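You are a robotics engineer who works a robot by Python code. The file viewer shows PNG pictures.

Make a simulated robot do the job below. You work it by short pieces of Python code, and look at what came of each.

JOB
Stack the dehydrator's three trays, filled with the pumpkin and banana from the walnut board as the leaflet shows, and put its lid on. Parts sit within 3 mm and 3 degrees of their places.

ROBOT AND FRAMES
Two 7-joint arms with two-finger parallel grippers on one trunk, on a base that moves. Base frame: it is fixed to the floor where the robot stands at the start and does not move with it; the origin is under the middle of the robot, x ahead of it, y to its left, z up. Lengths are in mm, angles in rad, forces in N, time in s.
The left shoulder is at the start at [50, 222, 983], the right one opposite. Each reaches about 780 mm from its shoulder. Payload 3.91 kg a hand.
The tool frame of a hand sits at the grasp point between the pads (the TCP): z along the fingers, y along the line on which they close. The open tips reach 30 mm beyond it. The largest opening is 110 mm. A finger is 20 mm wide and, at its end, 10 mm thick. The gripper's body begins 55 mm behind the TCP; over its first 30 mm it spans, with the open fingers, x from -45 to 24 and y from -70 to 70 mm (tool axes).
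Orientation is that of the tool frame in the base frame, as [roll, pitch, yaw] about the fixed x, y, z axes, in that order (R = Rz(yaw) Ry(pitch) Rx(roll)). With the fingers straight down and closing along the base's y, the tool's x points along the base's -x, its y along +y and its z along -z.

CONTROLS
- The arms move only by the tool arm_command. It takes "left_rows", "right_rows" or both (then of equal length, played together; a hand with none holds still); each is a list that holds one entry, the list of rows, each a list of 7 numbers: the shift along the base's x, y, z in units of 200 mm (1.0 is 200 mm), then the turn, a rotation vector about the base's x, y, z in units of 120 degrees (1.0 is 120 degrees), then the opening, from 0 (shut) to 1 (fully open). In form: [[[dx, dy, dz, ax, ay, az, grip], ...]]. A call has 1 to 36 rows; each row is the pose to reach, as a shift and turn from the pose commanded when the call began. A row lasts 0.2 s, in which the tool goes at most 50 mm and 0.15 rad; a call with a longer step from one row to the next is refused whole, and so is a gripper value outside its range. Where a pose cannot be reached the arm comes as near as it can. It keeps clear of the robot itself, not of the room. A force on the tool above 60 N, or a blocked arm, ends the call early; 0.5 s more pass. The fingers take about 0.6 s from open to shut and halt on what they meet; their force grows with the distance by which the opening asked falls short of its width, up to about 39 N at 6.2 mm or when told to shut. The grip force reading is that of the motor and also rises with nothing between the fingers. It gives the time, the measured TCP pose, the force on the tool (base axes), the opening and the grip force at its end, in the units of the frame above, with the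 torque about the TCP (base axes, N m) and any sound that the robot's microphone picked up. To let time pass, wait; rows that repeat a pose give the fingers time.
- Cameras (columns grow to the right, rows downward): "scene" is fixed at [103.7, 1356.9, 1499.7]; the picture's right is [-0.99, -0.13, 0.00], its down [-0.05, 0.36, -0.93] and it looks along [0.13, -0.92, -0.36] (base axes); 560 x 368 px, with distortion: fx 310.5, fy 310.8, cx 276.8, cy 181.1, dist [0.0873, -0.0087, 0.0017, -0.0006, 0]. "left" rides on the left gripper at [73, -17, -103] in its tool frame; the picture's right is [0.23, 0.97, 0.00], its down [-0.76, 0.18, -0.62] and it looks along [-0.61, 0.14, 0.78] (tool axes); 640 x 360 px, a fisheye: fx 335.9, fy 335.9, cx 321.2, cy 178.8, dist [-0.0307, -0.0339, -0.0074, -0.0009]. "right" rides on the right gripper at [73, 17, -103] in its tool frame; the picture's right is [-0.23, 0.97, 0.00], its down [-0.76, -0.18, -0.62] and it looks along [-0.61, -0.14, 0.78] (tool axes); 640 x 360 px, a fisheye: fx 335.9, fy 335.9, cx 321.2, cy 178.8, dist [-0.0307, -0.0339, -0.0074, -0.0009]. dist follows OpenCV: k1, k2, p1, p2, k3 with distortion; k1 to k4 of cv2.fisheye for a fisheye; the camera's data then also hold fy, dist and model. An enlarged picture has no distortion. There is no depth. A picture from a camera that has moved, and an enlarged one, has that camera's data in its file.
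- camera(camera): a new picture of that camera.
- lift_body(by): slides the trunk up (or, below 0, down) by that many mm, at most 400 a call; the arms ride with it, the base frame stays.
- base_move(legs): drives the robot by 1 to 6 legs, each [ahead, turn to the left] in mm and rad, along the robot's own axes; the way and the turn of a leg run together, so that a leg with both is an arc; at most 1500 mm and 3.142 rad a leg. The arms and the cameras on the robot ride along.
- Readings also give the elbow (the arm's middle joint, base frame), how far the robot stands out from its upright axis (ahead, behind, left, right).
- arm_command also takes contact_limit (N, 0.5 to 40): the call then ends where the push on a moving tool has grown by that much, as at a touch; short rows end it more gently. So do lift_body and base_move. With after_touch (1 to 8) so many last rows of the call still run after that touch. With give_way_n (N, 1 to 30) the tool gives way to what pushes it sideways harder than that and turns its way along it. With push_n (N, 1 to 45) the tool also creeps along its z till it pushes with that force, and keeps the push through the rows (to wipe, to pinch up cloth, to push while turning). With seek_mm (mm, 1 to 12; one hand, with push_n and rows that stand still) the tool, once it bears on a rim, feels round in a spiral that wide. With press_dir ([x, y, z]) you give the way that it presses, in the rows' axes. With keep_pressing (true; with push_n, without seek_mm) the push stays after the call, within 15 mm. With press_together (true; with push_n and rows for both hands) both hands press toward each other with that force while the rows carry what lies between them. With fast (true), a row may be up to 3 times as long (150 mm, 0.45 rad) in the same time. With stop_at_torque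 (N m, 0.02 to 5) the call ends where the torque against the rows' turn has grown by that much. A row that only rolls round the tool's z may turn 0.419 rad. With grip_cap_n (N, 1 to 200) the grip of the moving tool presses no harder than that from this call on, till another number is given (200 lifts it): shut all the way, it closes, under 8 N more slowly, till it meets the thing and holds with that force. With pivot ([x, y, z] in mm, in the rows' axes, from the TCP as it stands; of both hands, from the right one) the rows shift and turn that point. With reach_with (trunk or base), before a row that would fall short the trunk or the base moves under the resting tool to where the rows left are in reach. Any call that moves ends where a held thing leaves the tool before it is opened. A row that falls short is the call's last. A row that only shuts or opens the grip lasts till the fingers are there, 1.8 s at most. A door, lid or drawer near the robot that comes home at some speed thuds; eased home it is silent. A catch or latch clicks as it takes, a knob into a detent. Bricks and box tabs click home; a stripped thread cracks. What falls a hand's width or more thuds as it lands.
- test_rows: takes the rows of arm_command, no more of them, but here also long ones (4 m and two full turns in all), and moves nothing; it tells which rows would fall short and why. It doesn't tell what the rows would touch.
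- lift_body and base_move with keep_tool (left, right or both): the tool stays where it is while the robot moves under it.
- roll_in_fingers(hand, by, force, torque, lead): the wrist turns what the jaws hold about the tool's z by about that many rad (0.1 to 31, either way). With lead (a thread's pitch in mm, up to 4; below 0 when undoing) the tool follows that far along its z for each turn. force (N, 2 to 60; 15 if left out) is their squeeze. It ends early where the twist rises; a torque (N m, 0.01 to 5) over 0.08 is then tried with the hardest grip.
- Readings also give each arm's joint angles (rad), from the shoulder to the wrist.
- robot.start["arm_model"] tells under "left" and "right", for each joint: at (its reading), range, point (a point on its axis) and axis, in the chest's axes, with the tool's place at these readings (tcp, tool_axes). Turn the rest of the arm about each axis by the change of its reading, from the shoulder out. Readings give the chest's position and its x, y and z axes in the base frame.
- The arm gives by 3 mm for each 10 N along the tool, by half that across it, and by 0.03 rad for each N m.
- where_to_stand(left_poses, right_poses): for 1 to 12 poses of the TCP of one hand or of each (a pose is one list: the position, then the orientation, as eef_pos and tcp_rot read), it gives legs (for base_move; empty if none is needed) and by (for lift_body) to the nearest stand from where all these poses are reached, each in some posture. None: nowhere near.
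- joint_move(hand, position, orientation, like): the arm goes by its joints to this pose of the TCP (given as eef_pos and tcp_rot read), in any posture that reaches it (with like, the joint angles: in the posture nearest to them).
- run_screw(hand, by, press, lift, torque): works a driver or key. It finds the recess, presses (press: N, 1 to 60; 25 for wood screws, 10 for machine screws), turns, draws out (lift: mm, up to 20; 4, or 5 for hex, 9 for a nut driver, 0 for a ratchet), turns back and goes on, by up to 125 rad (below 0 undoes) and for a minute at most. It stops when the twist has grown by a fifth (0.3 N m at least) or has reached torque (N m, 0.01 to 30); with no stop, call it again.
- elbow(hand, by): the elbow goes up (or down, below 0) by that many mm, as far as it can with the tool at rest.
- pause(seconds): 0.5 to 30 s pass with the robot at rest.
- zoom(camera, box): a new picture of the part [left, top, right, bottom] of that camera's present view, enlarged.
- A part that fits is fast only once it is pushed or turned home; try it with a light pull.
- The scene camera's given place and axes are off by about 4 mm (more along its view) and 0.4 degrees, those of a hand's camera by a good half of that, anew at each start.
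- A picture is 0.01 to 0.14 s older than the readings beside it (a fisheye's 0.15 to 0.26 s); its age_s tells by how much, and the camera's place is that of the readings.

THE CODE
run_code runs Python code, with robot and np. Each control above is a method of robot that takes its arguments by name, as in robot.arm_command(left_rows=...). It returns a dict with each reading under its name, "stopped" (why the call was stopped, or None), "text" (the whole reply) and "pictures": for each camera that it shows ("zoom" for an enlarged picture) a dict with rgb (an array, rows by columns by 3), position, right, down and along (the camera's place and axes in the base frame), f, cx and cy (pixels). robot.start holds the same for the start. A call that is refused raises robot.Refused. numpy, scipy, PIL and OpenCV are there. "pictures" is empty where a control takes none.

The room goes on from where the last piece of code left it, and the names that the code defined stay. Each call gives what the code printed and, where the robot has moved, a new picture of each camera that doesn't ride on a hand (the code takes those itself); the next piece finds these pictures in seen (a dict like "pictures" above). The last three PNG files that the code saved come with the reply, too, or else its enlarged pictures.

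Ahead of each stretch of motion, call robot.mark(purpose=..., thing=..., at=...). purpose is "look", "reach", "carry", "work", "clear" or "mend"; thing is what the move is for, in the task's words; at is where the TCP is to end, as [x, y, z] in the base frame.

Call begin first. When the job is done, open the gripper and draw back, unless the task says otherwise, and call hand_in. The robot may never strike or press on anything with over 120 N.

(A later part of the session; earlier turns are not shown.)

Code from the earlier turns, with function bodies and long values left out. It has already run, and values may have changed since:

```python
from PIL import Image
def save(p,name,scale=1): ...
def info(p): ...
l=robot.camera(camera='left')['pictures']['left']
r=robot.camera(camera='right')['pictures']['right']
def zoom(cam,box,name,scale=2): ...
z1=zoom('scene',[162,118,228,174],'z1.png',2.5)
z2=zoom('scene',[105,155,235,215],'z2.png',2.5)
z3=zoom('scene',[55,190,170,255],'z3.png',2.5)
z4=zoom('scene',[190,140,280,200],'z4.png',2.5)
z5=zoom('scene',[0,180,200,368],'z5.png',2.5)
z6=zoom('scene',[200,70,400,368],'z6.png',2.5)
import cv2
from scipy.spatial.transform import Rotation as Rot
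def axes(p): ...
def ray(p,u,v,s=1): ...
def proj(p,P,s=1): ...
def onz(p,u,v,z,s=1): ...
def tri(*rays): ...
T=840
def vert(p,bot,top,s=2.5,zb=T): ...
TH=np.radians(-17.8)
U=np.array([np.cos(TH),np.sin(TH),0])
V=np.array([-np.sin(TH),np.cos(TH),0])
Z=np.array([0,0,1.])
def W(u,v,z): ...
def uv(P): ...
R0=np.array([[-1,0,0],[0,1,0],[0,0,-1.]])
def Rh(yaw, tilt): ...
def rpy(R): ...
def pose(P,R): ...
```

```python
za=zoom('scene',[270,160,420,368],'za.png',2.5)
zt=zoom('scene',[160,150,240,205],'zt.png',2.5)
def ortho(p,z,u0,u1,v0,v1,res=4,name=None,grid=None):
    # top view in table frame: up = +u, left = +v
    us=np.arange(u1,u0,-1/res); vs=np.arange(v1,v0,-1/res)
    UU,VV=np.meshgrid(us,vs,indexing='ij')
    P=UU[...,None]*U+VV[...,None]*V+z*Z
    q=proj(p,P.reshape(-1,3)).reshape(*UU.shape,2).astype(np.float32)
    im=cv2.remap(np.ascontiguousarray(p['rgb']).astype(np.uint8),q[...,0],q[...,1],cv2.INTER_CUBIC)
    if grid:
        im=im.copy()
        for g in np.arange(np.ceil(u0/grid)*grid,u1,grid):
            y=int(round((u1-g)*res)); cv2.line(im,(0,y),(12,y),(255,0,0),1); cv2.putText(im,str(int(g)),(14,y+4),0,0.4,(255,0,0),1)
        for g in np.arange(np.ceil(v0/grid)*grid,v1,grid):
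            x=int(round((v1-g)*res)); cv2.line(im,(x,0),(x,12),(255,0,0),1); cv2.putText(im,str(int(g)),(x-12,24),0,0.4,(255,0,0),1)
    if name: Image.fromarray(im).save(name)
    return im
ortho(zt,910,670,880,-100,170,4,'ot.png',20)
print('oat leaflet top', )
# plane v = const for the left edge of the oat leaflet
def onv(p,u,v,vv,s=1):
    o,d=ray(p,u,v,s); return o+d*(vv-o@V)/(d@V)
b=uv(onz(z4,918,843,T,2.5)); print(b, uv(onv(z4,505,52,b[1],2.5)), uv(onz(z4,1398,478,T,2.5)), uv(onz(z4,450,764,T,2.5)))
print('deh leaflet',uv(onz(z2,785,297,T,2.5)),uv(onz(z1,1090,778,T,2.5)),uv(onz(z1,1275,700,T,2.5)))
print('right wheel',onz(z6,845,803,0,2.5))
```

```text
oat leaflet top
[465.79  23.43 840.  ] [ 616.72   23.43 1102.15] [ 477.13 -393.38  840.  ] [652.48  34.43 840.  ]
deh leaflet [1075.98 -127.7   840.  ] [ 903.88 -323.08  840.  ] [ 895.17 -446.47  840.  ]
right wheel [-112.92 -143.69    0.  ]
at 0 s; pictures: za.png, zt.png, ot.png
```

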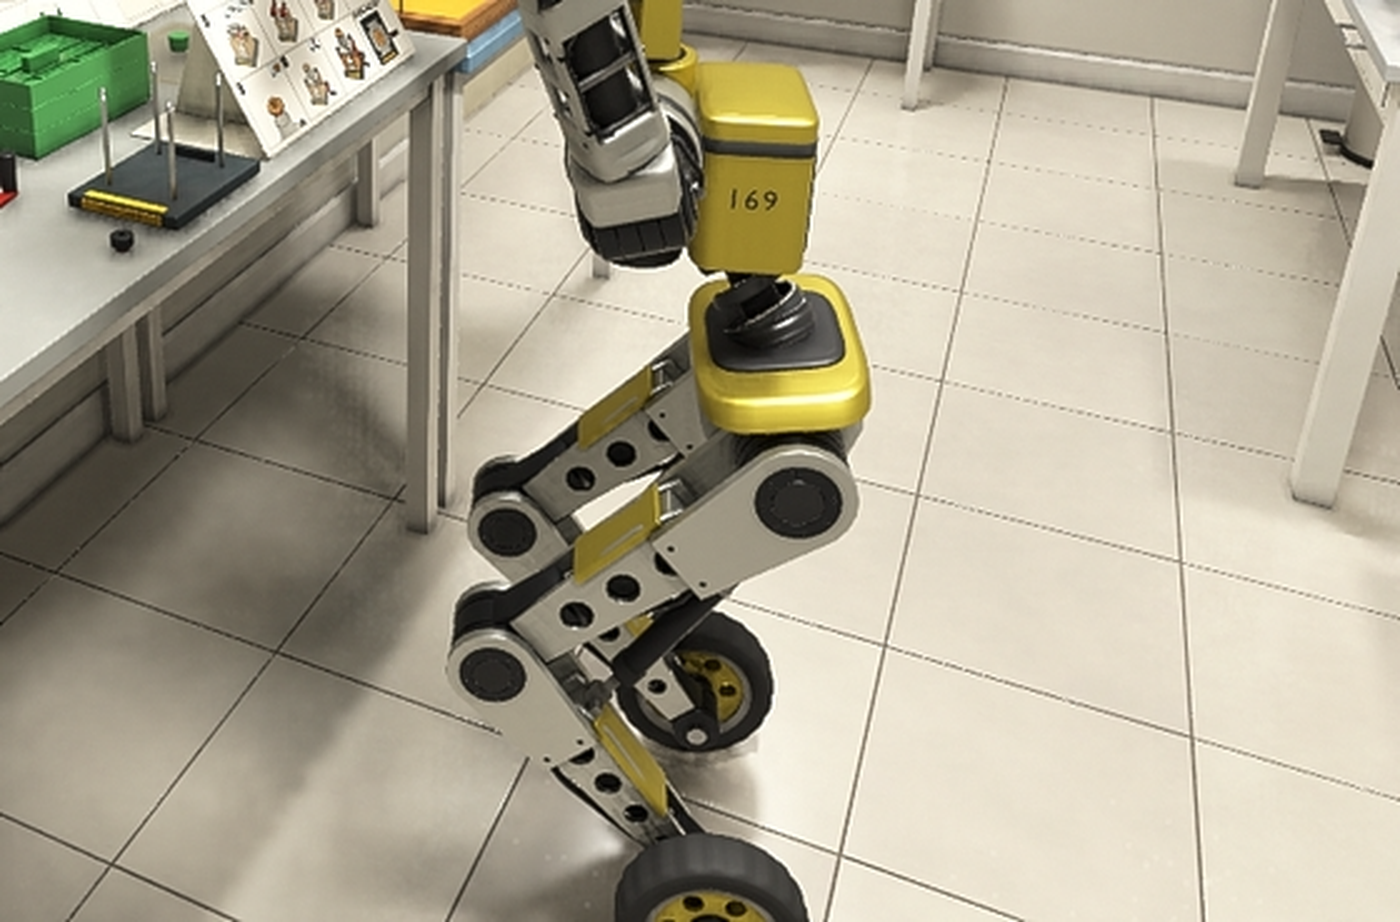

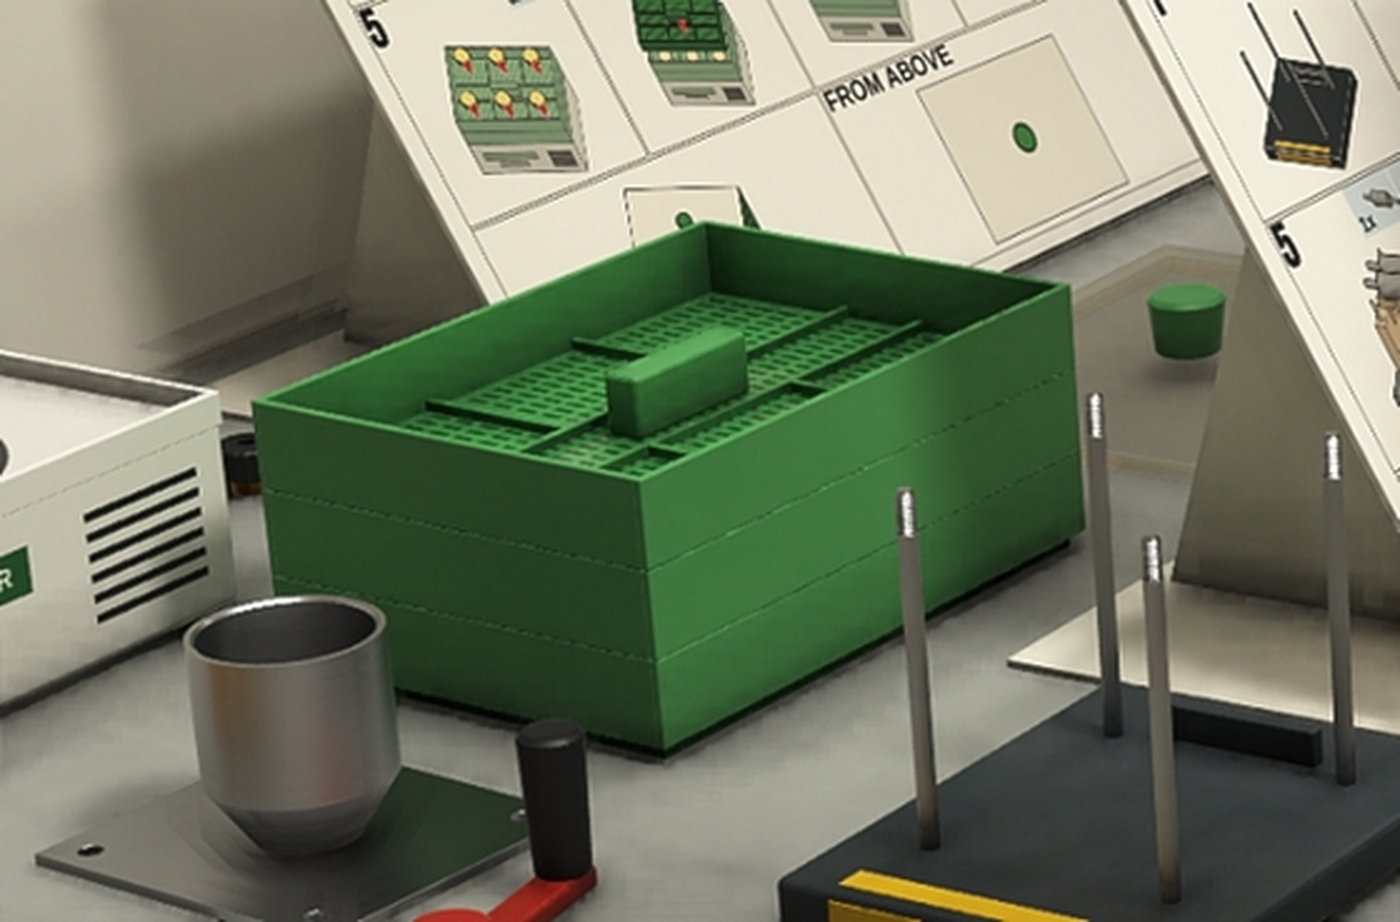

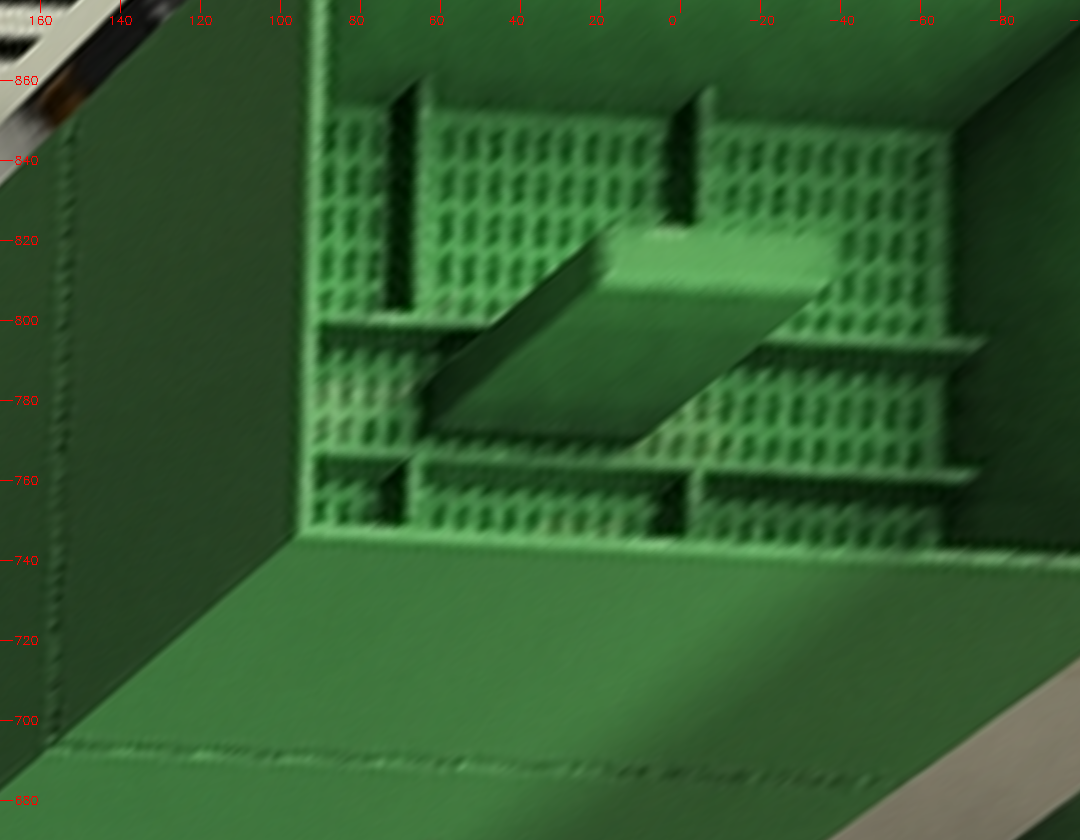

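```python
def ony(p,u,v,yy,s=1):
    o,d=ray(p,u,v,s); return o+d*(yy-o[1])/d[1]
for yy in (150,180,210):
    print(yy,'hip',ony(za,797,500,yy,2.5),'knee',ony(za,492,673,yy,2.5),'wheel top',ony(za,712,880,yy,2.5),'hip box top',ony(za,790,400,yy,2.5), 'hipbox f/b',ony(za,705,410,yy,2.5),ony(za,868,410,yy,2.5))
for yy in (-120,-150,-180):
    print(yy,'knee',ony(za,503,533,yy,2.5),'wheel',ony(za,700,690,yy,2.5))
print('table leg',uv(onz(za,421,530,0,2.5)))
def onu(p,u,v,uu,s=1):
    o,d=ray(p,u,v,s); return o+d*(uu-o@U)/(d@U)
for q in [(700,510),(700,548),(700,600),(700,640),(700,690)]: print(q,uv(onu(z5,*q,438,2.5)),uv(onu(z5,*q,470,2.5)))
zb1=zoom('scene',[100,195,170,235],'zb1.png',2.5)
ortho(z3,861,720,980,320,700,3,'ob.png',20)
z7=zoom('scene',[60,230,260,368],'z7.png',2.5)
```

```text
150 hip [-133.83  150.    623.94] knee [161.37 150.   369.4 ] wheel top [-92.36 150.   105.97] hip box top [-115.95  150.    737.79] hipbox f/b [-37.18 150.   719.51] [-189.06  150.    733.05]
180 hip [-127.93  180.    645.71] knee [159.93 180.   397.5 ] wheel top [-87.49 180.   140.61] hip box top [-110.49  180.    756.73] hipbox f/b [-33.67 180.   738.9 ] [-181.78  180.    752.1 ]
210 hip [-122.02  210.    667.48] knee [158.5 210.  425.6] wheel top [-82.61 210.   175.25] hip box top [-105.03  210.    775.66] hipbox f/b [-30.17 210.   758.29] [-174.51  210.    771.16]
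-120 knee [ 165.96 -120.    342.16] wheel [ -95.01 -120.    122.58]
-150 knee [ 167.23 -150.    318.65] wheel [ -99.05 -150.     94.6 ]
-180 knee [ 168.49 -180.    295.14] wheel [-103.08 -180.     66.63]
table leg [ 469.84 -422.7     0.  ]
(700, 510) [438.   783.14 847.83] [470.   760.21 820.17]
(700, 548) [438.   788.27 822.2 ] [470.   765.55 793.45]
(700, 600) [438.   795.37 786.71] [470.   772.95 756.45]
(700, 640) [438.   800.9  759.08] [470.   778.71 727.65]
(700, 690) [438.   807.89 724.14] [470.   786.   691.22]
at 0 s; pictures: zb1.png, ob.png, z7.png
```

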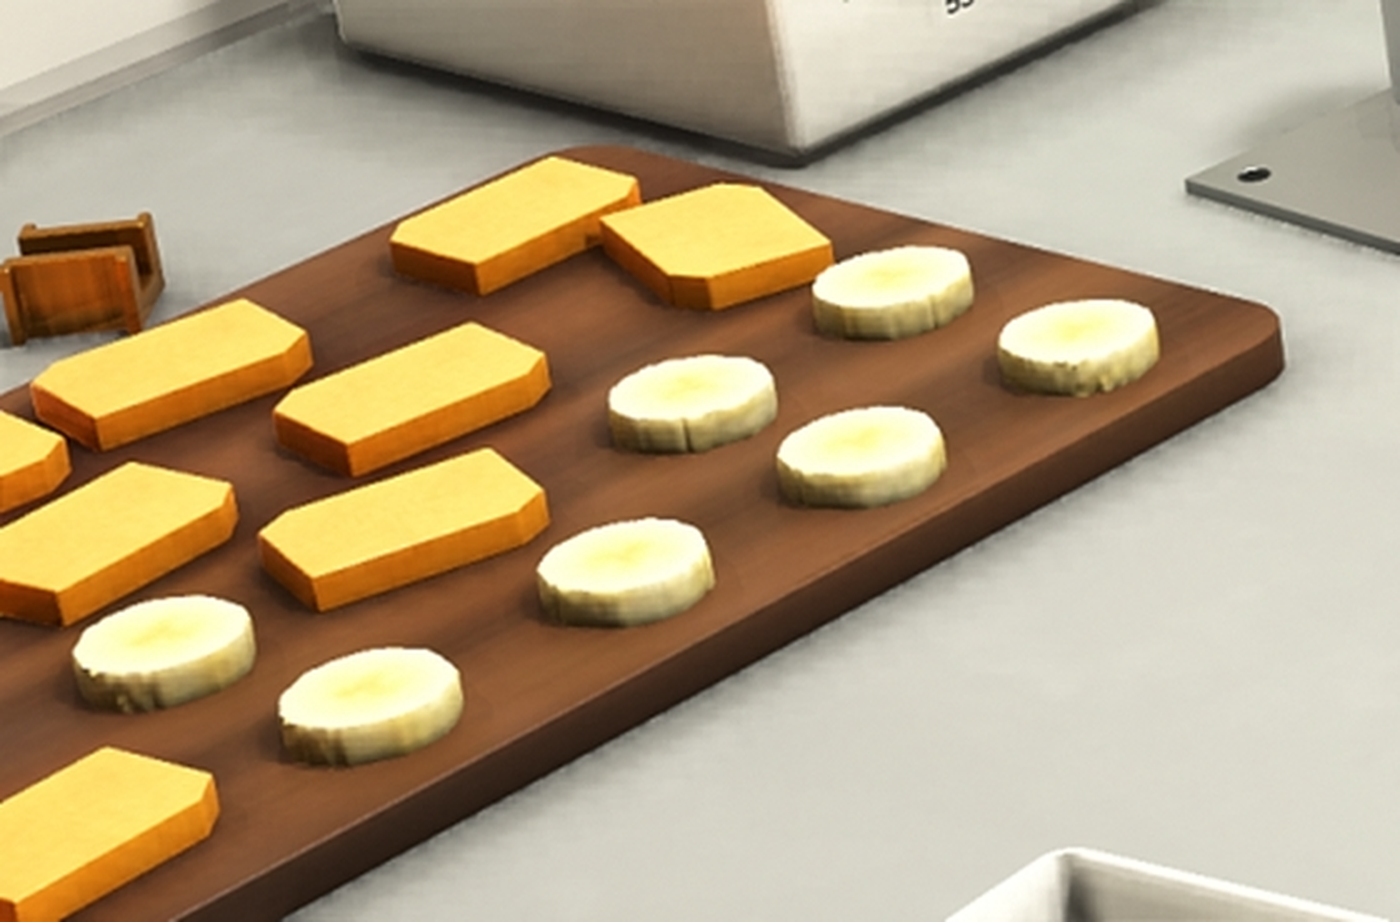

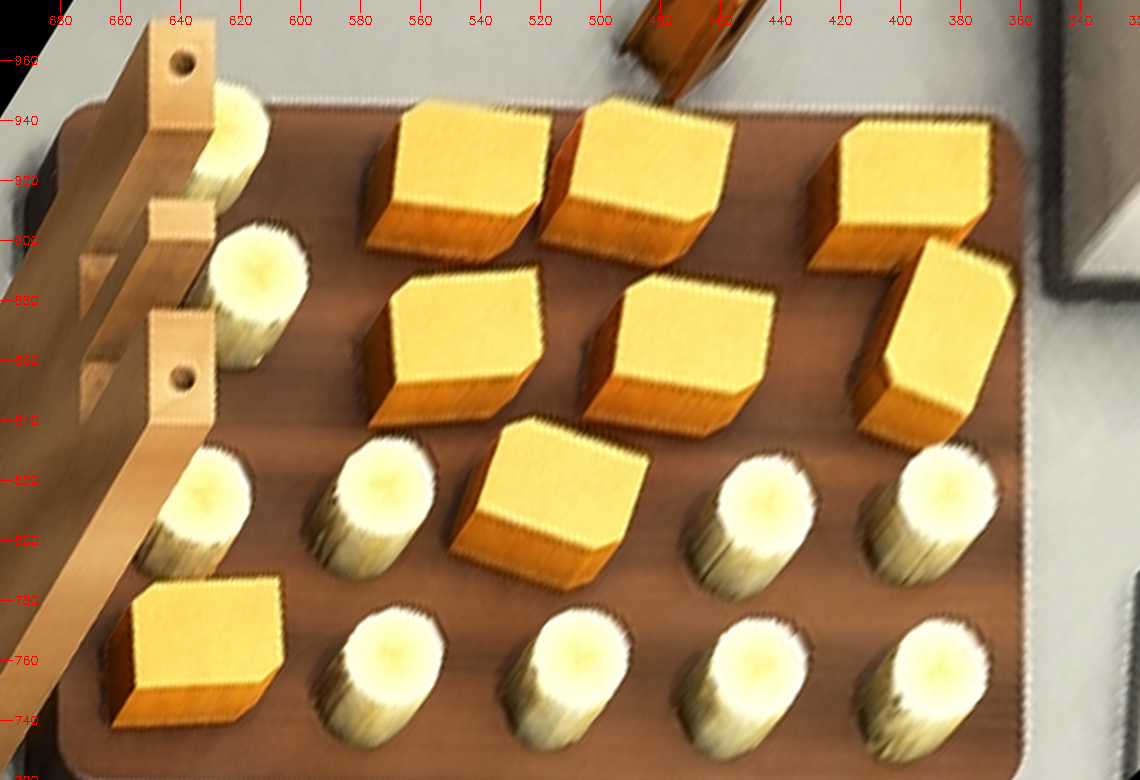

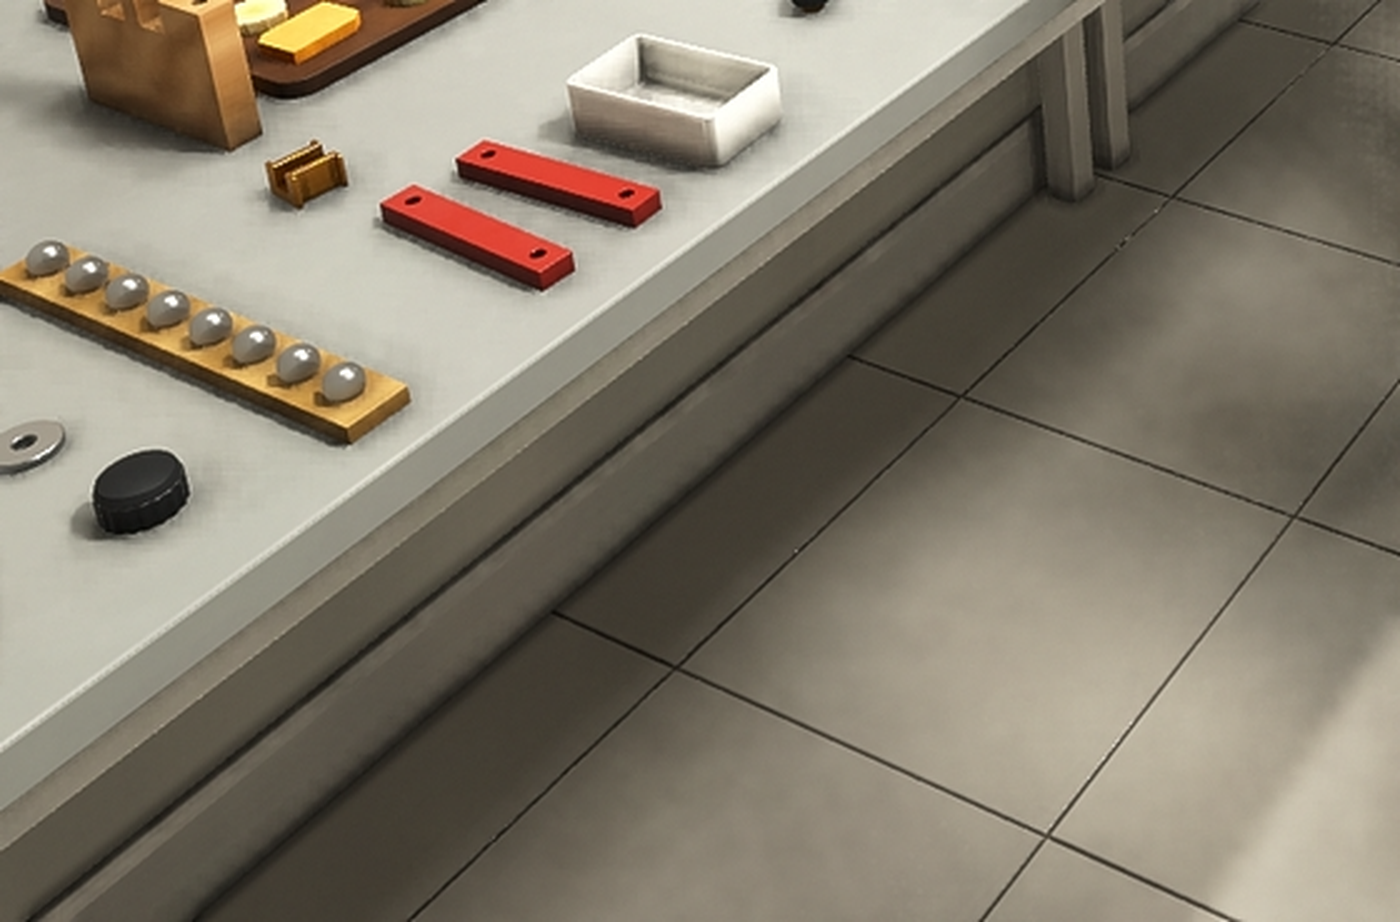

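```python
# table edge from scene zooms
for p,qs in ((z7,[(3,750),(400,472),(700,208+0),(975,0)]),(z4,[(935,873),(1398,545)])):
    for q in qs: print(q,uv(onz(p,*q,T,2.5)))
for q in [(70,38),(600,268),(880,402)]: print('l',uv(onz(l,*q,T,2)))
for q in [(110,207),(450,188),(800,212),(1100,258)]: print('r',uv(onz(r,*q,T,2)))
zh=zoom('scene',[325,205,405,295],'zh.png',2.5)
ortho(z7,T,400,600,450,1000,2,'oe.png',20)
ze=zoom('scene',[210,150,330,290],'ze.png',2.5)
```

```text
(3, 750) [ 437.55 1018.77  840.  ]
(400, 472) [429.32 851.91 840.  ]
(700, 208) [454.73 647.27 840.  ]
(975, 0) [461.45 409.17 840.  ]
(935, 873) [447.77  42.95 840.  ]
(1398, 545) [ 442.71 -319.18  840.  ]
l [ 438.7  -287.72  840.  ]
l [431.93 312.35 840.  ]
l [421.14 612.71 840.  ]
r [ 449.58 -470.54  840.  ]
r [ 445.03 -148.79  840.  ]
r [445.31  79.09 840.  ]
r [442.89 345.48 840.  ]
at 0 s; pictures: zh.png, oe.png, ze.png
```

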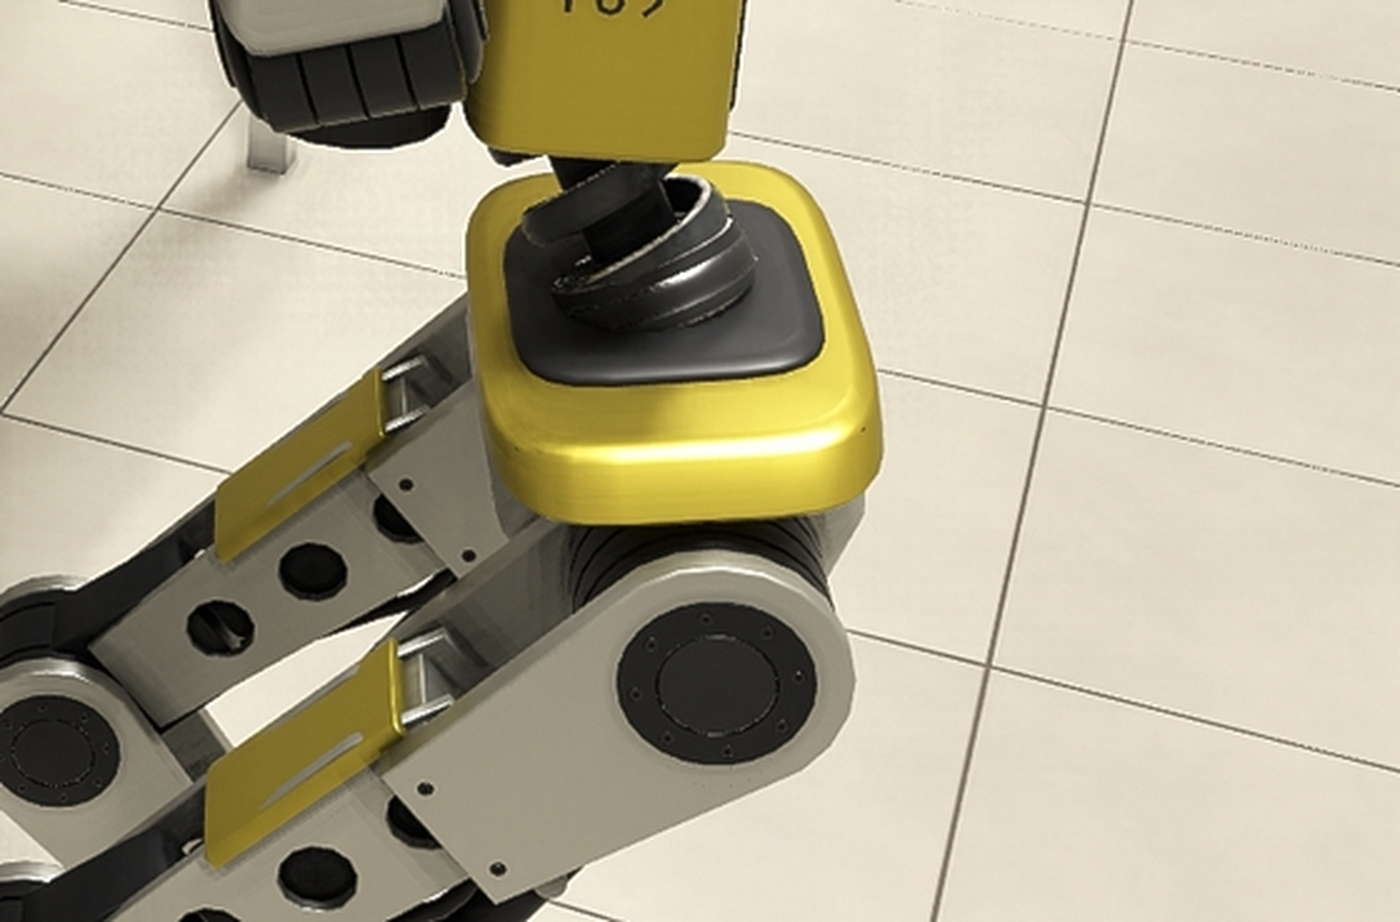

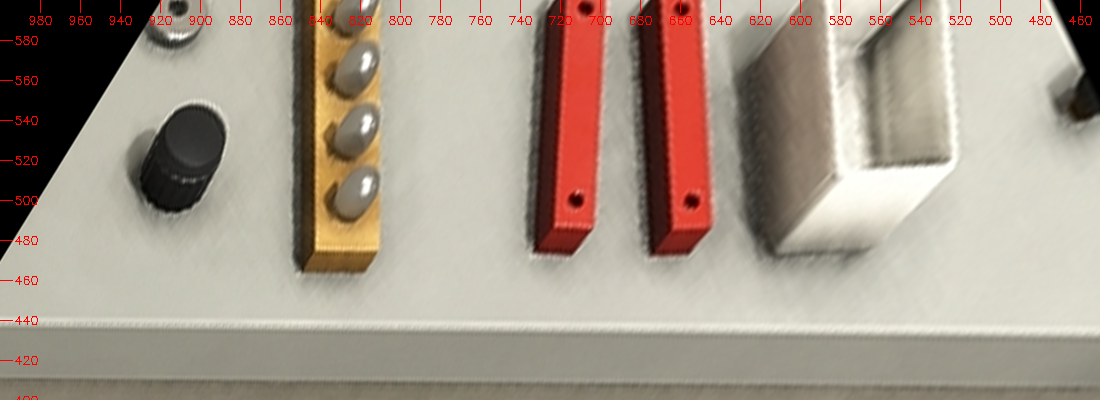

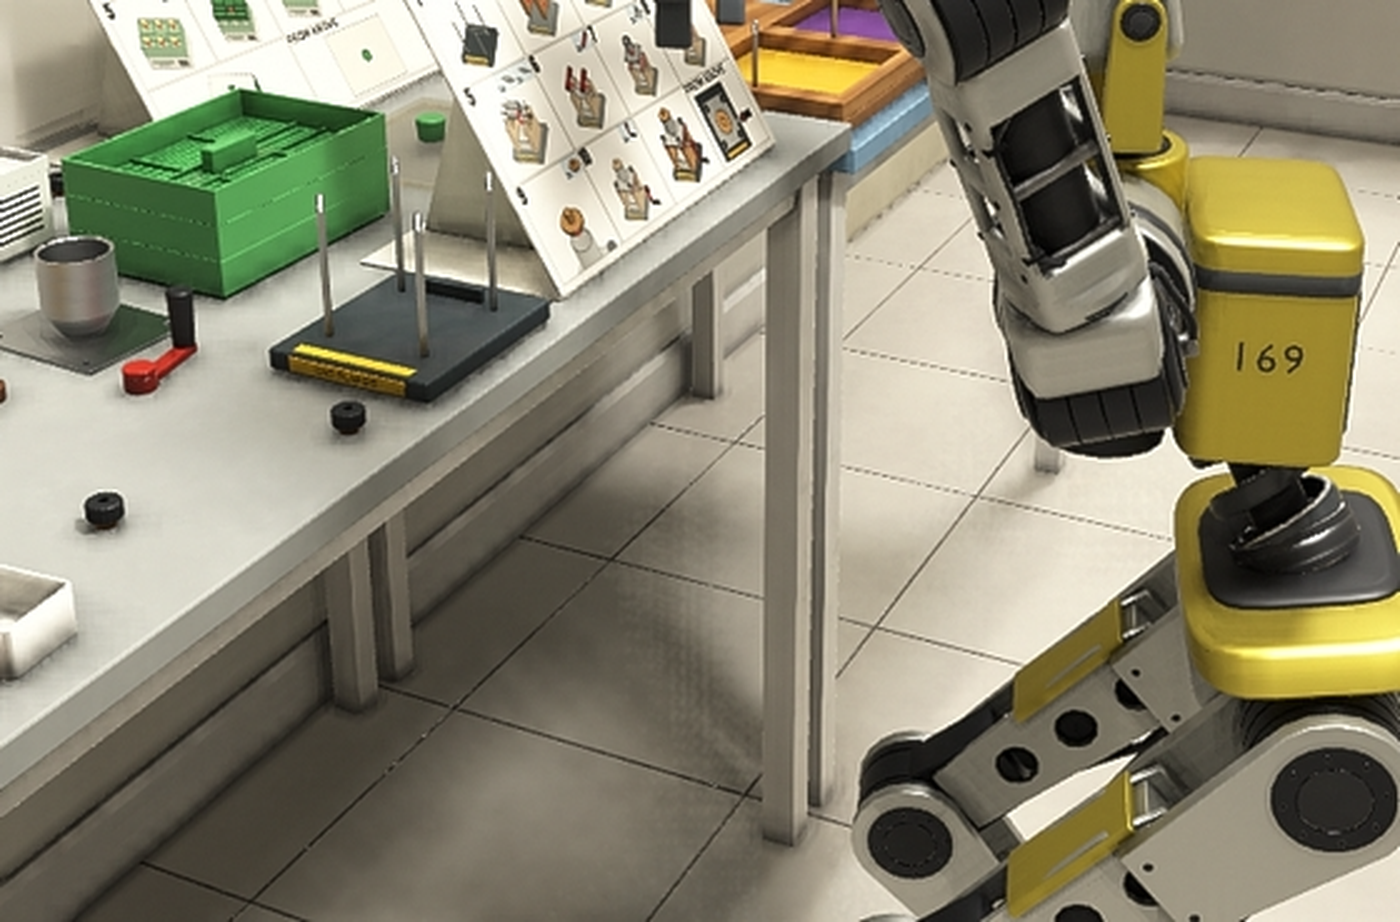

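```python
from scipy.optimize import least_squares
AM=robot.start['arm_model']
def rotm(a,t):
    a=np.array(a,float); a=a/np.linalg.norm(a); K=np.array([[0,-a[2],a[1]],[a[2],0,-a[0]],[-a[1],a[0],0]])
    return np.eye(3)+np.sin(t)*K+(1-np.cos(t))*K@K
def fk(q,h='left'):
    m=AM[h]; Rr=np.eye(3); t=np.zeros(3); pts=[]
    for i in range(7):
        p=np.array(m['point'][i]); pts.append(Rr@p+t)
        Ri=rotm(m['axis'][i],q[i]-m['at'][i]); t=t+Rr@(p-Ri@p); Rr=Rr@Ri
    return Rr@np.array(m['tcp'])+t, Rr@np.array(m['tool_axes']).T, np.array(pts)
print(fk(np.zeros(7)))
def stand(us,vs,hd,lift):
    Rb=Rot.from_euler('z',TH+np.radians(hd)).as_matrix(); return Rb, W(us,vs,982+lift)
def ik(P,R,st,q0,h='left',w=0.5,qref=None):
    Rb,c=st; Pc=Rb.T@(P-c); Rc=Rb.T@R; rg=np.array(AM[h]['range']); qref=q0 if qref is None else qref
    def f(q):
        p,Rr,_=fk(q,h); return np.r_[p-Pc,300*Rot.from_matrix(Rc.T@Rr).as_rotvec(),w*(q-qref)]
    s=least_squares(f,np.clip(q0,rg[:,0]+1e-3,rg[:,1]-1e-3),bounds=(rg[:,0],rg[:,1]))
    p,Rr,pts=fk(s.x,h)
    return s.x,np.linalg.norm(s.fun[:6]),uv(pts@Rb.T+c)
def Rt(a,tilt=0,tdir=0):
    # hand down; a = direction (deg, table frame) in which the camera looks (the camera sits on the opposite side); closing line is a+90
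    ax=-np.sin(np.radians(tdir))*U+np.cos(np.radians(tdir))*V
    return rotm(ax,-np.radians(tilt))@Rh(a,0)
for hd in (-20,-35,-50):
    a=np.radians(hd); sh=np.array([50*np.cos(a)-222*np.sin(a),50*np.sin(a)+222*np.cos(a)])
    st=stand(520-sh[0],260-sh[1],hd,120); print('heading',hd,'origin',520-sh[0],260-sh[1])
    for nm,P in [('tray',W(776,36,945)),('deh',W(1010,199,1000)),('farR',W(1056,129,1040)),('farL',W(1056,269,944)),('b1',W(930,630,882)),('b2',W(760,640,882)),('b3',W(760,385,882)),('lid',W(752,-222,885))]:
        out=[]
        for aa in (90,-90):
            q,e,pts=ik(P,Rt(aa),st,np.array([1.6,0.8,-1.0,1.0,0.5,1.3,0.]))
            out.append(f"{np.round(q,2)} e={e:.1f} el={np.round(pts[3])}")
        print(nm,*out)
```

```text
(array([  50.27,  222.23, -775.61]), array([[-1., -0.,  0.],
       [-0.,  1.,  0.],
       [-0.,  0., -1.]]), array([[  50.  ,  157.8 ,    0.  ],
       [  50.  ,  222.2 ,    0.  ],
       [  50.04,  222.2 ,  -89.26],
       [  70.01,  222.2 , -297.62],
       [  50.04,  222.21, -389.78],
       [  50.12,  222.26, -585.61],
       [  50.21,  222.21, -640.61]]))
heading -20 origin 397.08689714240614 68.48924535181177
tray [ 1.85  0.61 -1.77  2.03 -1.38  1.44  0.17] e=0.0 el=[ 804.  321. 1168.] [ 2.53  0.17 -2.57  2.03 -0.67  0.76  2.86] e=0.0 el=[ 706.  233. 1334.]
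deh [ 1.94  0.8  -1.9   1.23 -1.31  1.6  -0.83] e=0.0 el=[ 784.  378. 1176.] [ 2.26  0.61 -2.57  1.23 -0.85  1.32  2.16] e=0.0 el=[ 767.  343. 1248.]
farR [ 1.97  0.39 -2.12  0.67 -1.05  1.63 -1.03] e=0.0 el=[ 801.  261. 1202.] [ 2.06  0.31 -2.48  0.67 -0.71  1.54  2.04] e=0.0 el=[ 793.  247. 1223.]
farL [ 1.85  0.81 -2.03  0.97 -1.27  1.48 -1.12] e=0.0 el=[ 789.  377. 1155.] [ 2.06  0.67 -2.57  0.97 -0.85  1.3   1.92] e=0.0 el=[ 787.  351. 1200.]
b1 [ 1.4   1.48 -1.51  0.82 -1.51  1.48 -1.89] e=0.0 el=[ 664.  522. 1096.] [ 1.41  1.48 -1.52  0.82 -1.51  1.48  1.25] e=0.0 el=[ 664.  522. 1096.]
b2 [ 0.93  2.11 -1.46  1.53 -1.21  1.15 -1.86] e=0.0 el=[ 511.  547. 1184.] [ 0.06  2.21 -1.26  1.53 -0.45  0.77  0.87] e=0.0 el=[ 602.  496. 1265.]
b3 [ 1.11  1.96 -1.35  2.31 -1.58  1.3  -0.85] e=0.0 el=[ 539.  554. 1148.] [ 1.12  1.96 -1.35  2.31 -1.59  1.31  2.3 ] e=0.0 el=[ 539.  554. 1147.]
lid [ 1.87 -0.4  -2.17  0.98 -0.89  1.19 -0.07] e=0.0 el=[ 718.   48. 1171.] [ 1.52 -0.29 -1.61  0.98  1.54 -1.53  0.05] e=0.0 el=[ 746.   66. 1088.]
heading -35 origin 351.7084289156182 106.82706798539613
tray [ 1.75  0.88 -1.67  2.03 -1.45  1.56  0.19] e=0.0 el=[ 810.  323. 1136.] [ 2.44  0.54 -2.57  1.98 -0.93  0.98  3.  ] e=15.5 el=[ 751.  276. 1290.]
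deh [ 1.9   1.08 -1.77  1.23 -1.46  1.7  -0.81] e=0.0 el=[ 789.  380. 1149.] [ 1.97  1.07 -1.89  1.23 -1.4   1.67  2.32] e=0.0 el=[ 787.  380. 1159.]
farR [ 2.    0.64 -2.14  0.67 -1.13  1.66 -1.02] e=0.0 el=[ 803.  264. 1196.] [ 2.09  0.57 -2.5   0.67 -0.82  1.57  2.06] e=0.0 el=[ 795.  252. 1216.]
farL [ 1.83  1.09 -1.91  0.97 -1.41  1.55 -1.1 ] e=0.0 el=[ 790.  382. 1136.] [ 1.92  1.07 -2.08  0.97 -1.32  1.51  2.03] e=0.0 el=[ 790.  379. 1148.]
b1 [ 0.86  1.75 -1.3   0.82 -1.18  1.35 -1.92] e=0.0 el=[ 671.  516. 1129.] [ 0.64  1.77 -1.19  0.82 -1.07  1.3   1.2 ] e=0.0 el=[ 675.  512. 1139.]
b2 [ 0.95  2.32 -1.69  1.53 -1.07  1.04 -1.91] e=0.0 el=[ 527.  539. 1209.] [ 0.1   2.26 -1.65  1.53 -0.06  0.73  0.61] e=0.0 el=[ 643.  470. 1274.]
b3 [ 1.07  2.21 -1.43  2.31 -1.53  1.17 -0.85] e=0.0 el=[ 548.  546. 1183.] [ 1.01  2.22 -1.4   2.31 -1.52  1.14  2.29] e=0.0 el=[ 550.  543. 1192.]
lid [ 1.84 -0.14 -2.21  0.98 -0.93  1.2  -0.05] e=0.0 el=[ 721.   50. 1167.] [ 1.51 -0.03 -1.57  0.98  1.52 -1.54  0.05] e=0.0 el=[ 746.   67. 1085.]
heading -50 origin 317.7987531432599 155.60337280553716
tray [ 1.63  1.15 -1.52  2.03 -1.5   1.65  0.19] e=0.0 el=[ 812.  321. 1111.] [ 1.25 -0.4   1.09  1.75  1.8   2.01  1.21] e=95.3 el=[ 617.  -11. 1022.]
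deh [ 1.76  1.34 -1.51  1.23 -1.61  1.82 -0.81] e=0.0 el=[ 794.  377. 1120.] [1.5  0.2  1.16 1.23 1.8  1.95 1.08] e=0.0 el=[ 764.   88. 1089.]
farR [ 2.06  0.9  -2.14  0.67 -1.26  1.7  -1.  ] e=0.0 el=[ 806.  267. 1186.] [1.65 0.34 1.03 0.67 1.94 1.94 1.49] e=0.0 el=[ 784.  125. 1133.]
farL [ 1.69  1.36 -1.6   0.97 -1.6   1.65 -1.09] e=0.0 el=[ 792.  383. 1111.] [1.47 0.44 1.3  0.97 1.83 1.77 1.08] e=0.0 el=[ 797.  152. 1081.]
b1 [ 0.87  1.96 -1.74  0.82 -0.77  1.21 -2.02] e=0.0 el=[ 689.  499. 1161.] [2.24 1.23 1.62 0.82 0.92 1.25 0.51] e=0.0 el=[ 781.  396. 1151.]
b2 [ 1.    2.52 -1.9   1.53 -0.98  0.99 -1.95] e=0.0 el=[ 538.  533. 1222.] [ 2.63  1.07  1.22  1.53  1.02  1.01 -0.08] e=0.0 el=[ 763.  390. 1216.]
b3 [ 1.03  2.45 -1.55  2.31 -1.48  1.05 -0.86] e=0.0 el=[ 558.  534. 1214.] [ 1.62  0.24  1.7   2.31  1.64  1.43 -0.11] e=0.0 el=[ 771.  100. 1113.]
lid [ 1.81  0.13 -2.23  0.98 -0.99  1.23 -0.04] e=0.0 el=[ 725.   52. 1162.] [ 1.55  0.27 -1.64  1.08 -1.57  1.49 -3.  ] e=14.1 el=[ 753.   74. 1096.]
at 0 s; pictures: none, as the robot has not moved
```

```python
def simlegs(x,y,h,legs):
    for d,t in legs:
        c=d if abs(t)<1e-6 else d*np.sin(t/2)/(t/2)
        x+=c*np.cos(h+t/2); y+=c*np.sin(h+t/2); h+=t
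    return x,y,h
tgt=W(355,107,0); hT=TH+np.radians(-35)
def f(x):
    a=simlegs(-0.5,0,-0.003,[[x[0],x[1]],[130,hT+0.003-x[1]]]); return [a[0]-tgt[0],a[1]-tgt[1]]
s=least_squares(f,[260,0.2]); print(s.x,s.fun)
mid=simlegs(-0.5,0,-0.003,[s.x]); print(uv([mid[0],mid[1],0]),np.degrees(mid[2]-TH))
def brief(a):
    print({k:a[k] for k in ('stopped','t','left_eef_pos','left_tcp_rot','left_ft_force','left_opening','left_finger_force','left_joint angles','left_elbow','robot x, y, heading','chest position','stands out') if k in a})
robot.mark(purpose='reach',thing='first tray',at=list(map(float,W(776,36,1000))))
a=robot.lift_body(by=130); brief(a)
l0b=robot.camera(camera='left')['pictures']['left']; r0b=robot.camera(camera='right')['pictures']['right']
a=robot.base_move(legs=[[float(s.x[0]),float(s.x[1])]]); brief(a)
l1=robot.camera(camera='left')['pictures']['left']; r1=robot.camera(camera='right')['pictures']['right']
save(l1,'l.png',2); save(r1,'r.png',2)
zh=zoom('scene',[200,150,380,330],'zh.png',2.5)
```

```text
[258.17   0.26] [-0. -0.]
[232.47 109.41   0.  ] 32.74978855982032
{'stopped': None, 't': 2.2, 'left_eef_pos': [305.4, 155.0, 1322.7], 'left_tcp_rot': [-3.14, -0.001, 3.141], 'left_ft_force': [0.0, 0.1, 0.2], 'left_opening': 109.9, 'left_finger_force': 0.0, 'left_joint angles': [2.869, 0.463, -2.053, 1.368, 2.637, -2.011, 0.862], 'left_elbow': [135.7, 340.1, 1373.2], 'robot x, y, heading': [-0.5, -0.0, -0.003], 'chest position': [-0.2, -0.1, 1112.8], 'stands out': [359.0, 293.0, 413.0, 432.0]}
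{'stopped': None, 't': 4.6, 'left_eef_pos': [508.1, 261.6, 1322.5], 'left_tcp_rot': [3.141, -0.001, -2.878], 'left_ft_force': [0.3, 0.6, -1.0], 'left_opening': 109.9, 'left_finger_force': 0.1, 'left_joint angles': [2.868, 0.463, -2.051, 1.367, 2.637, -2.011, 0.862], 'left_elbow': [294.2, 398.4, 1372.2], 'robot x, y, heading': [251.0, 36.3, 0.266], 'chest position': [253.7, 33.7, 1113.1], 'stands out': [359.0, 293.0, 413.0, 432.0]}
at 5 s; pictures: scene, l.png, r.png, zh.png
```

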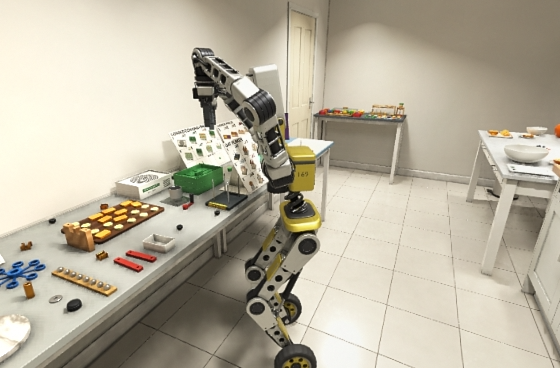

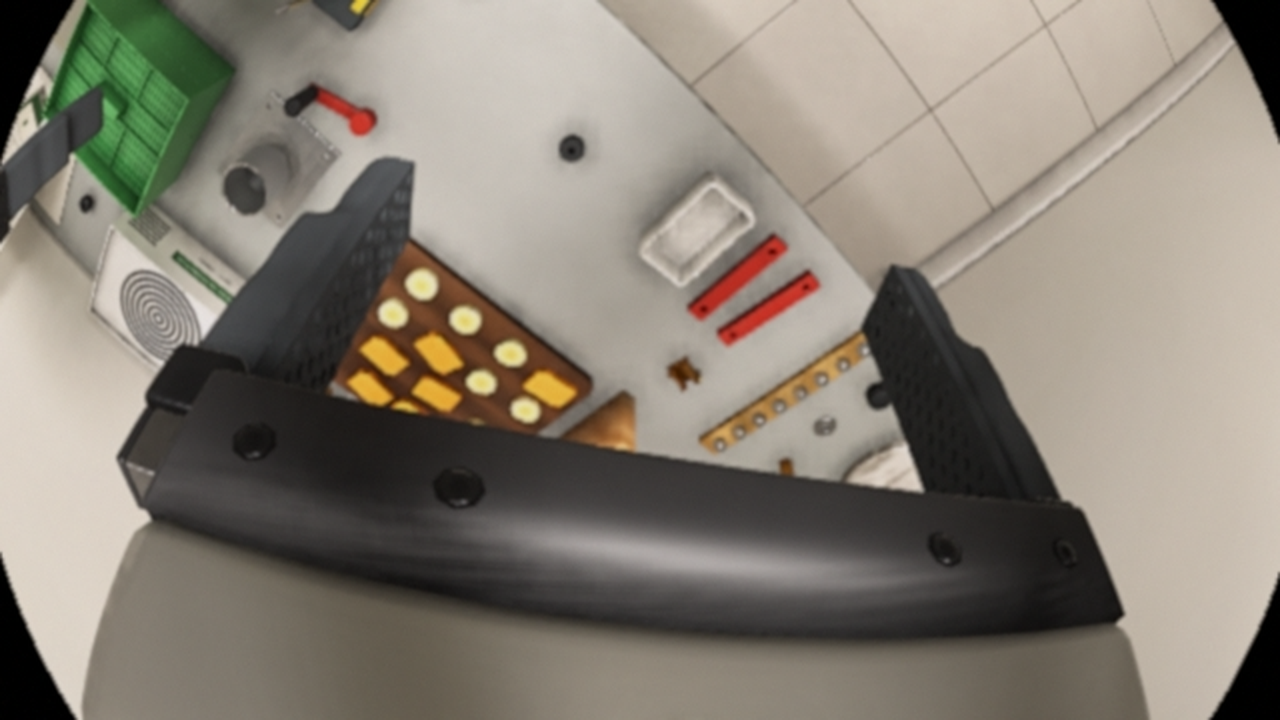

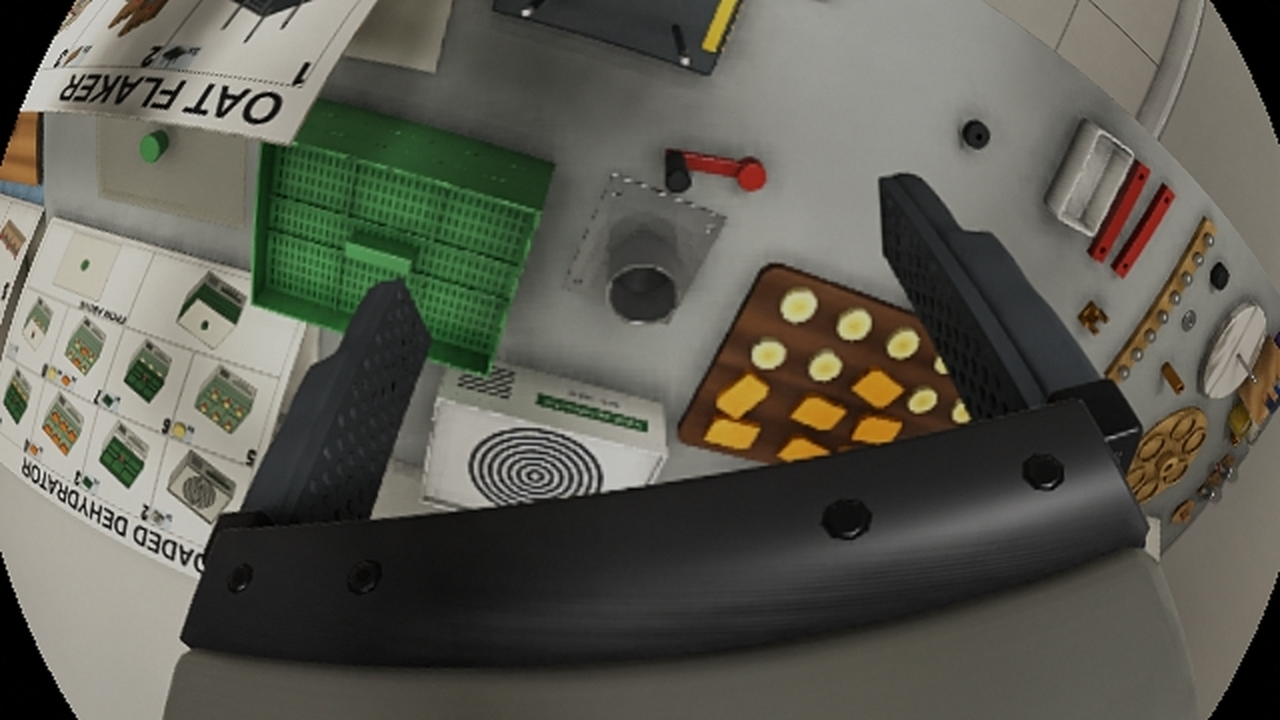

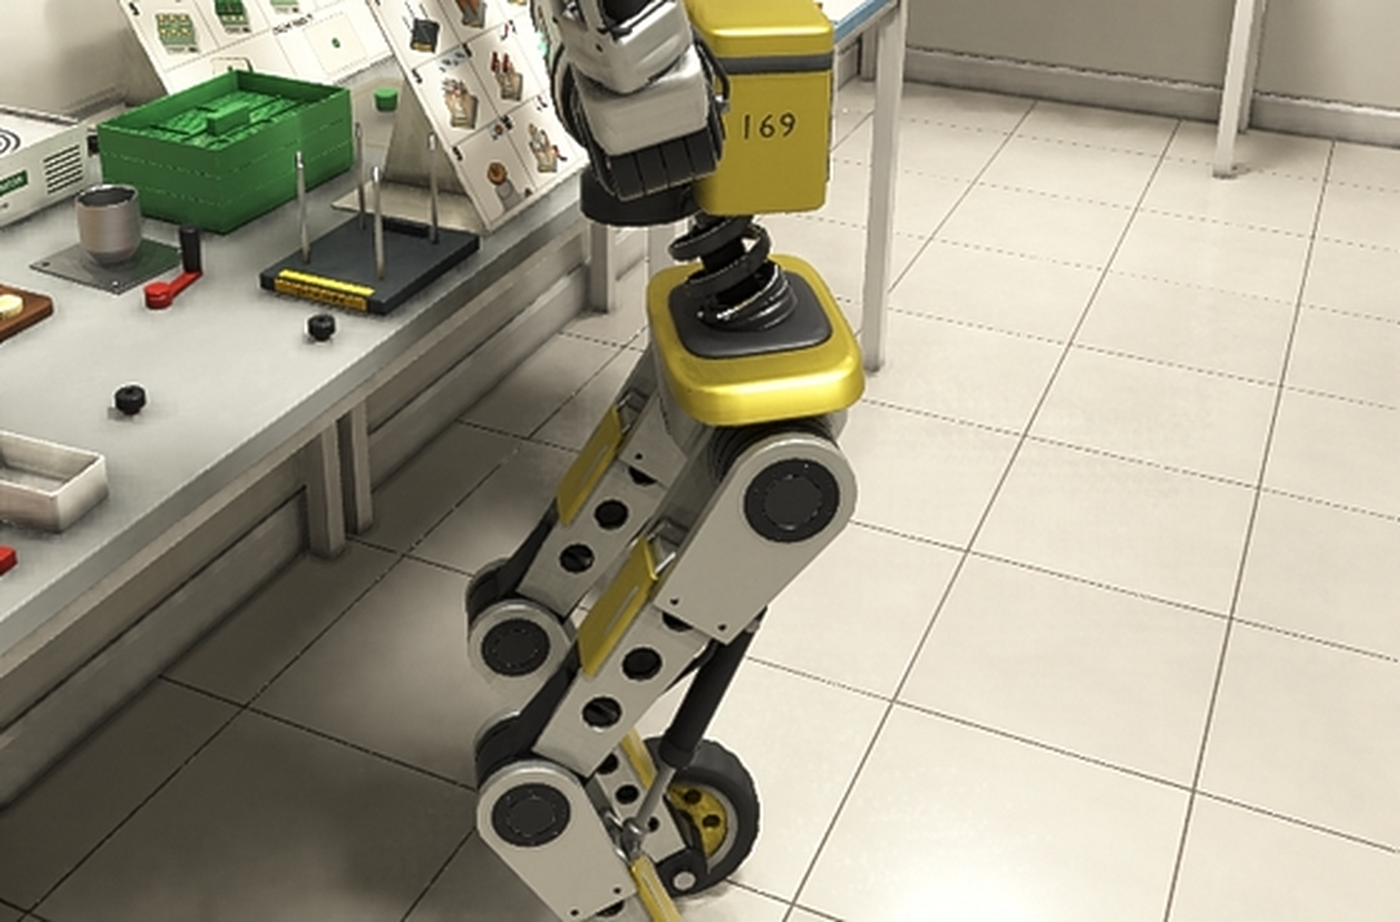

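```python
def rot180(name):
    Image.open(name).rotate(180).save(name)
rl1=zoom('right',[0,105,155,290],'a.png',2); rot180('a.png')
rl2=zoom('right',[10,185,95,250],'b.png',2); rot180('b.png')
rl3=zoom('right',[20,150,125,220],'c.png',2); rot180('c.png')
for z in (rl1,rl2,rl3): print(info(z),z['rgb'].shape)
```

```text
{'position': array([ 517.5,  -15.8, 1358.8]), 'right': array([-0.04,  1.  ,  0.  ]), 'down': array([0.78, 0.03, 0.62]), 'along': array([ 0.62,  0.02, -0.78]), 'f': 248.9, 'cx': 533.6, 'cy': 106.0, 'age_s': 0.254} (640, 640, 3)
{'position': array([ 517.5,  -15.8, 1358.8]), 'right': array([-0.04,  1.  ,  0.  ]), 'down': array([0.78, 0.03, 0.62]), 'along': array([ 0.62,  0.02, -0.78]), 'f': 781.1, 'cx': 1283.7, 'cy': 164.0, 'age_s': 0.254} (640, 640, 3)
{'position': array([ 517.5,  -15.8, 1358.8]), 'right': array([-0.04,  1.  ,  0.  ]), 'down': array([0.78, 0.03, 0.62]), 'along': array([ 0.62,  0.02, -0.78]), 'f': 835.3, 'cx': 1203.0, 'cy': 294.6, 'age_s': 0.254} (640, 640, 3)
at 5 s; pictures: a.png, b.png, c.png
```

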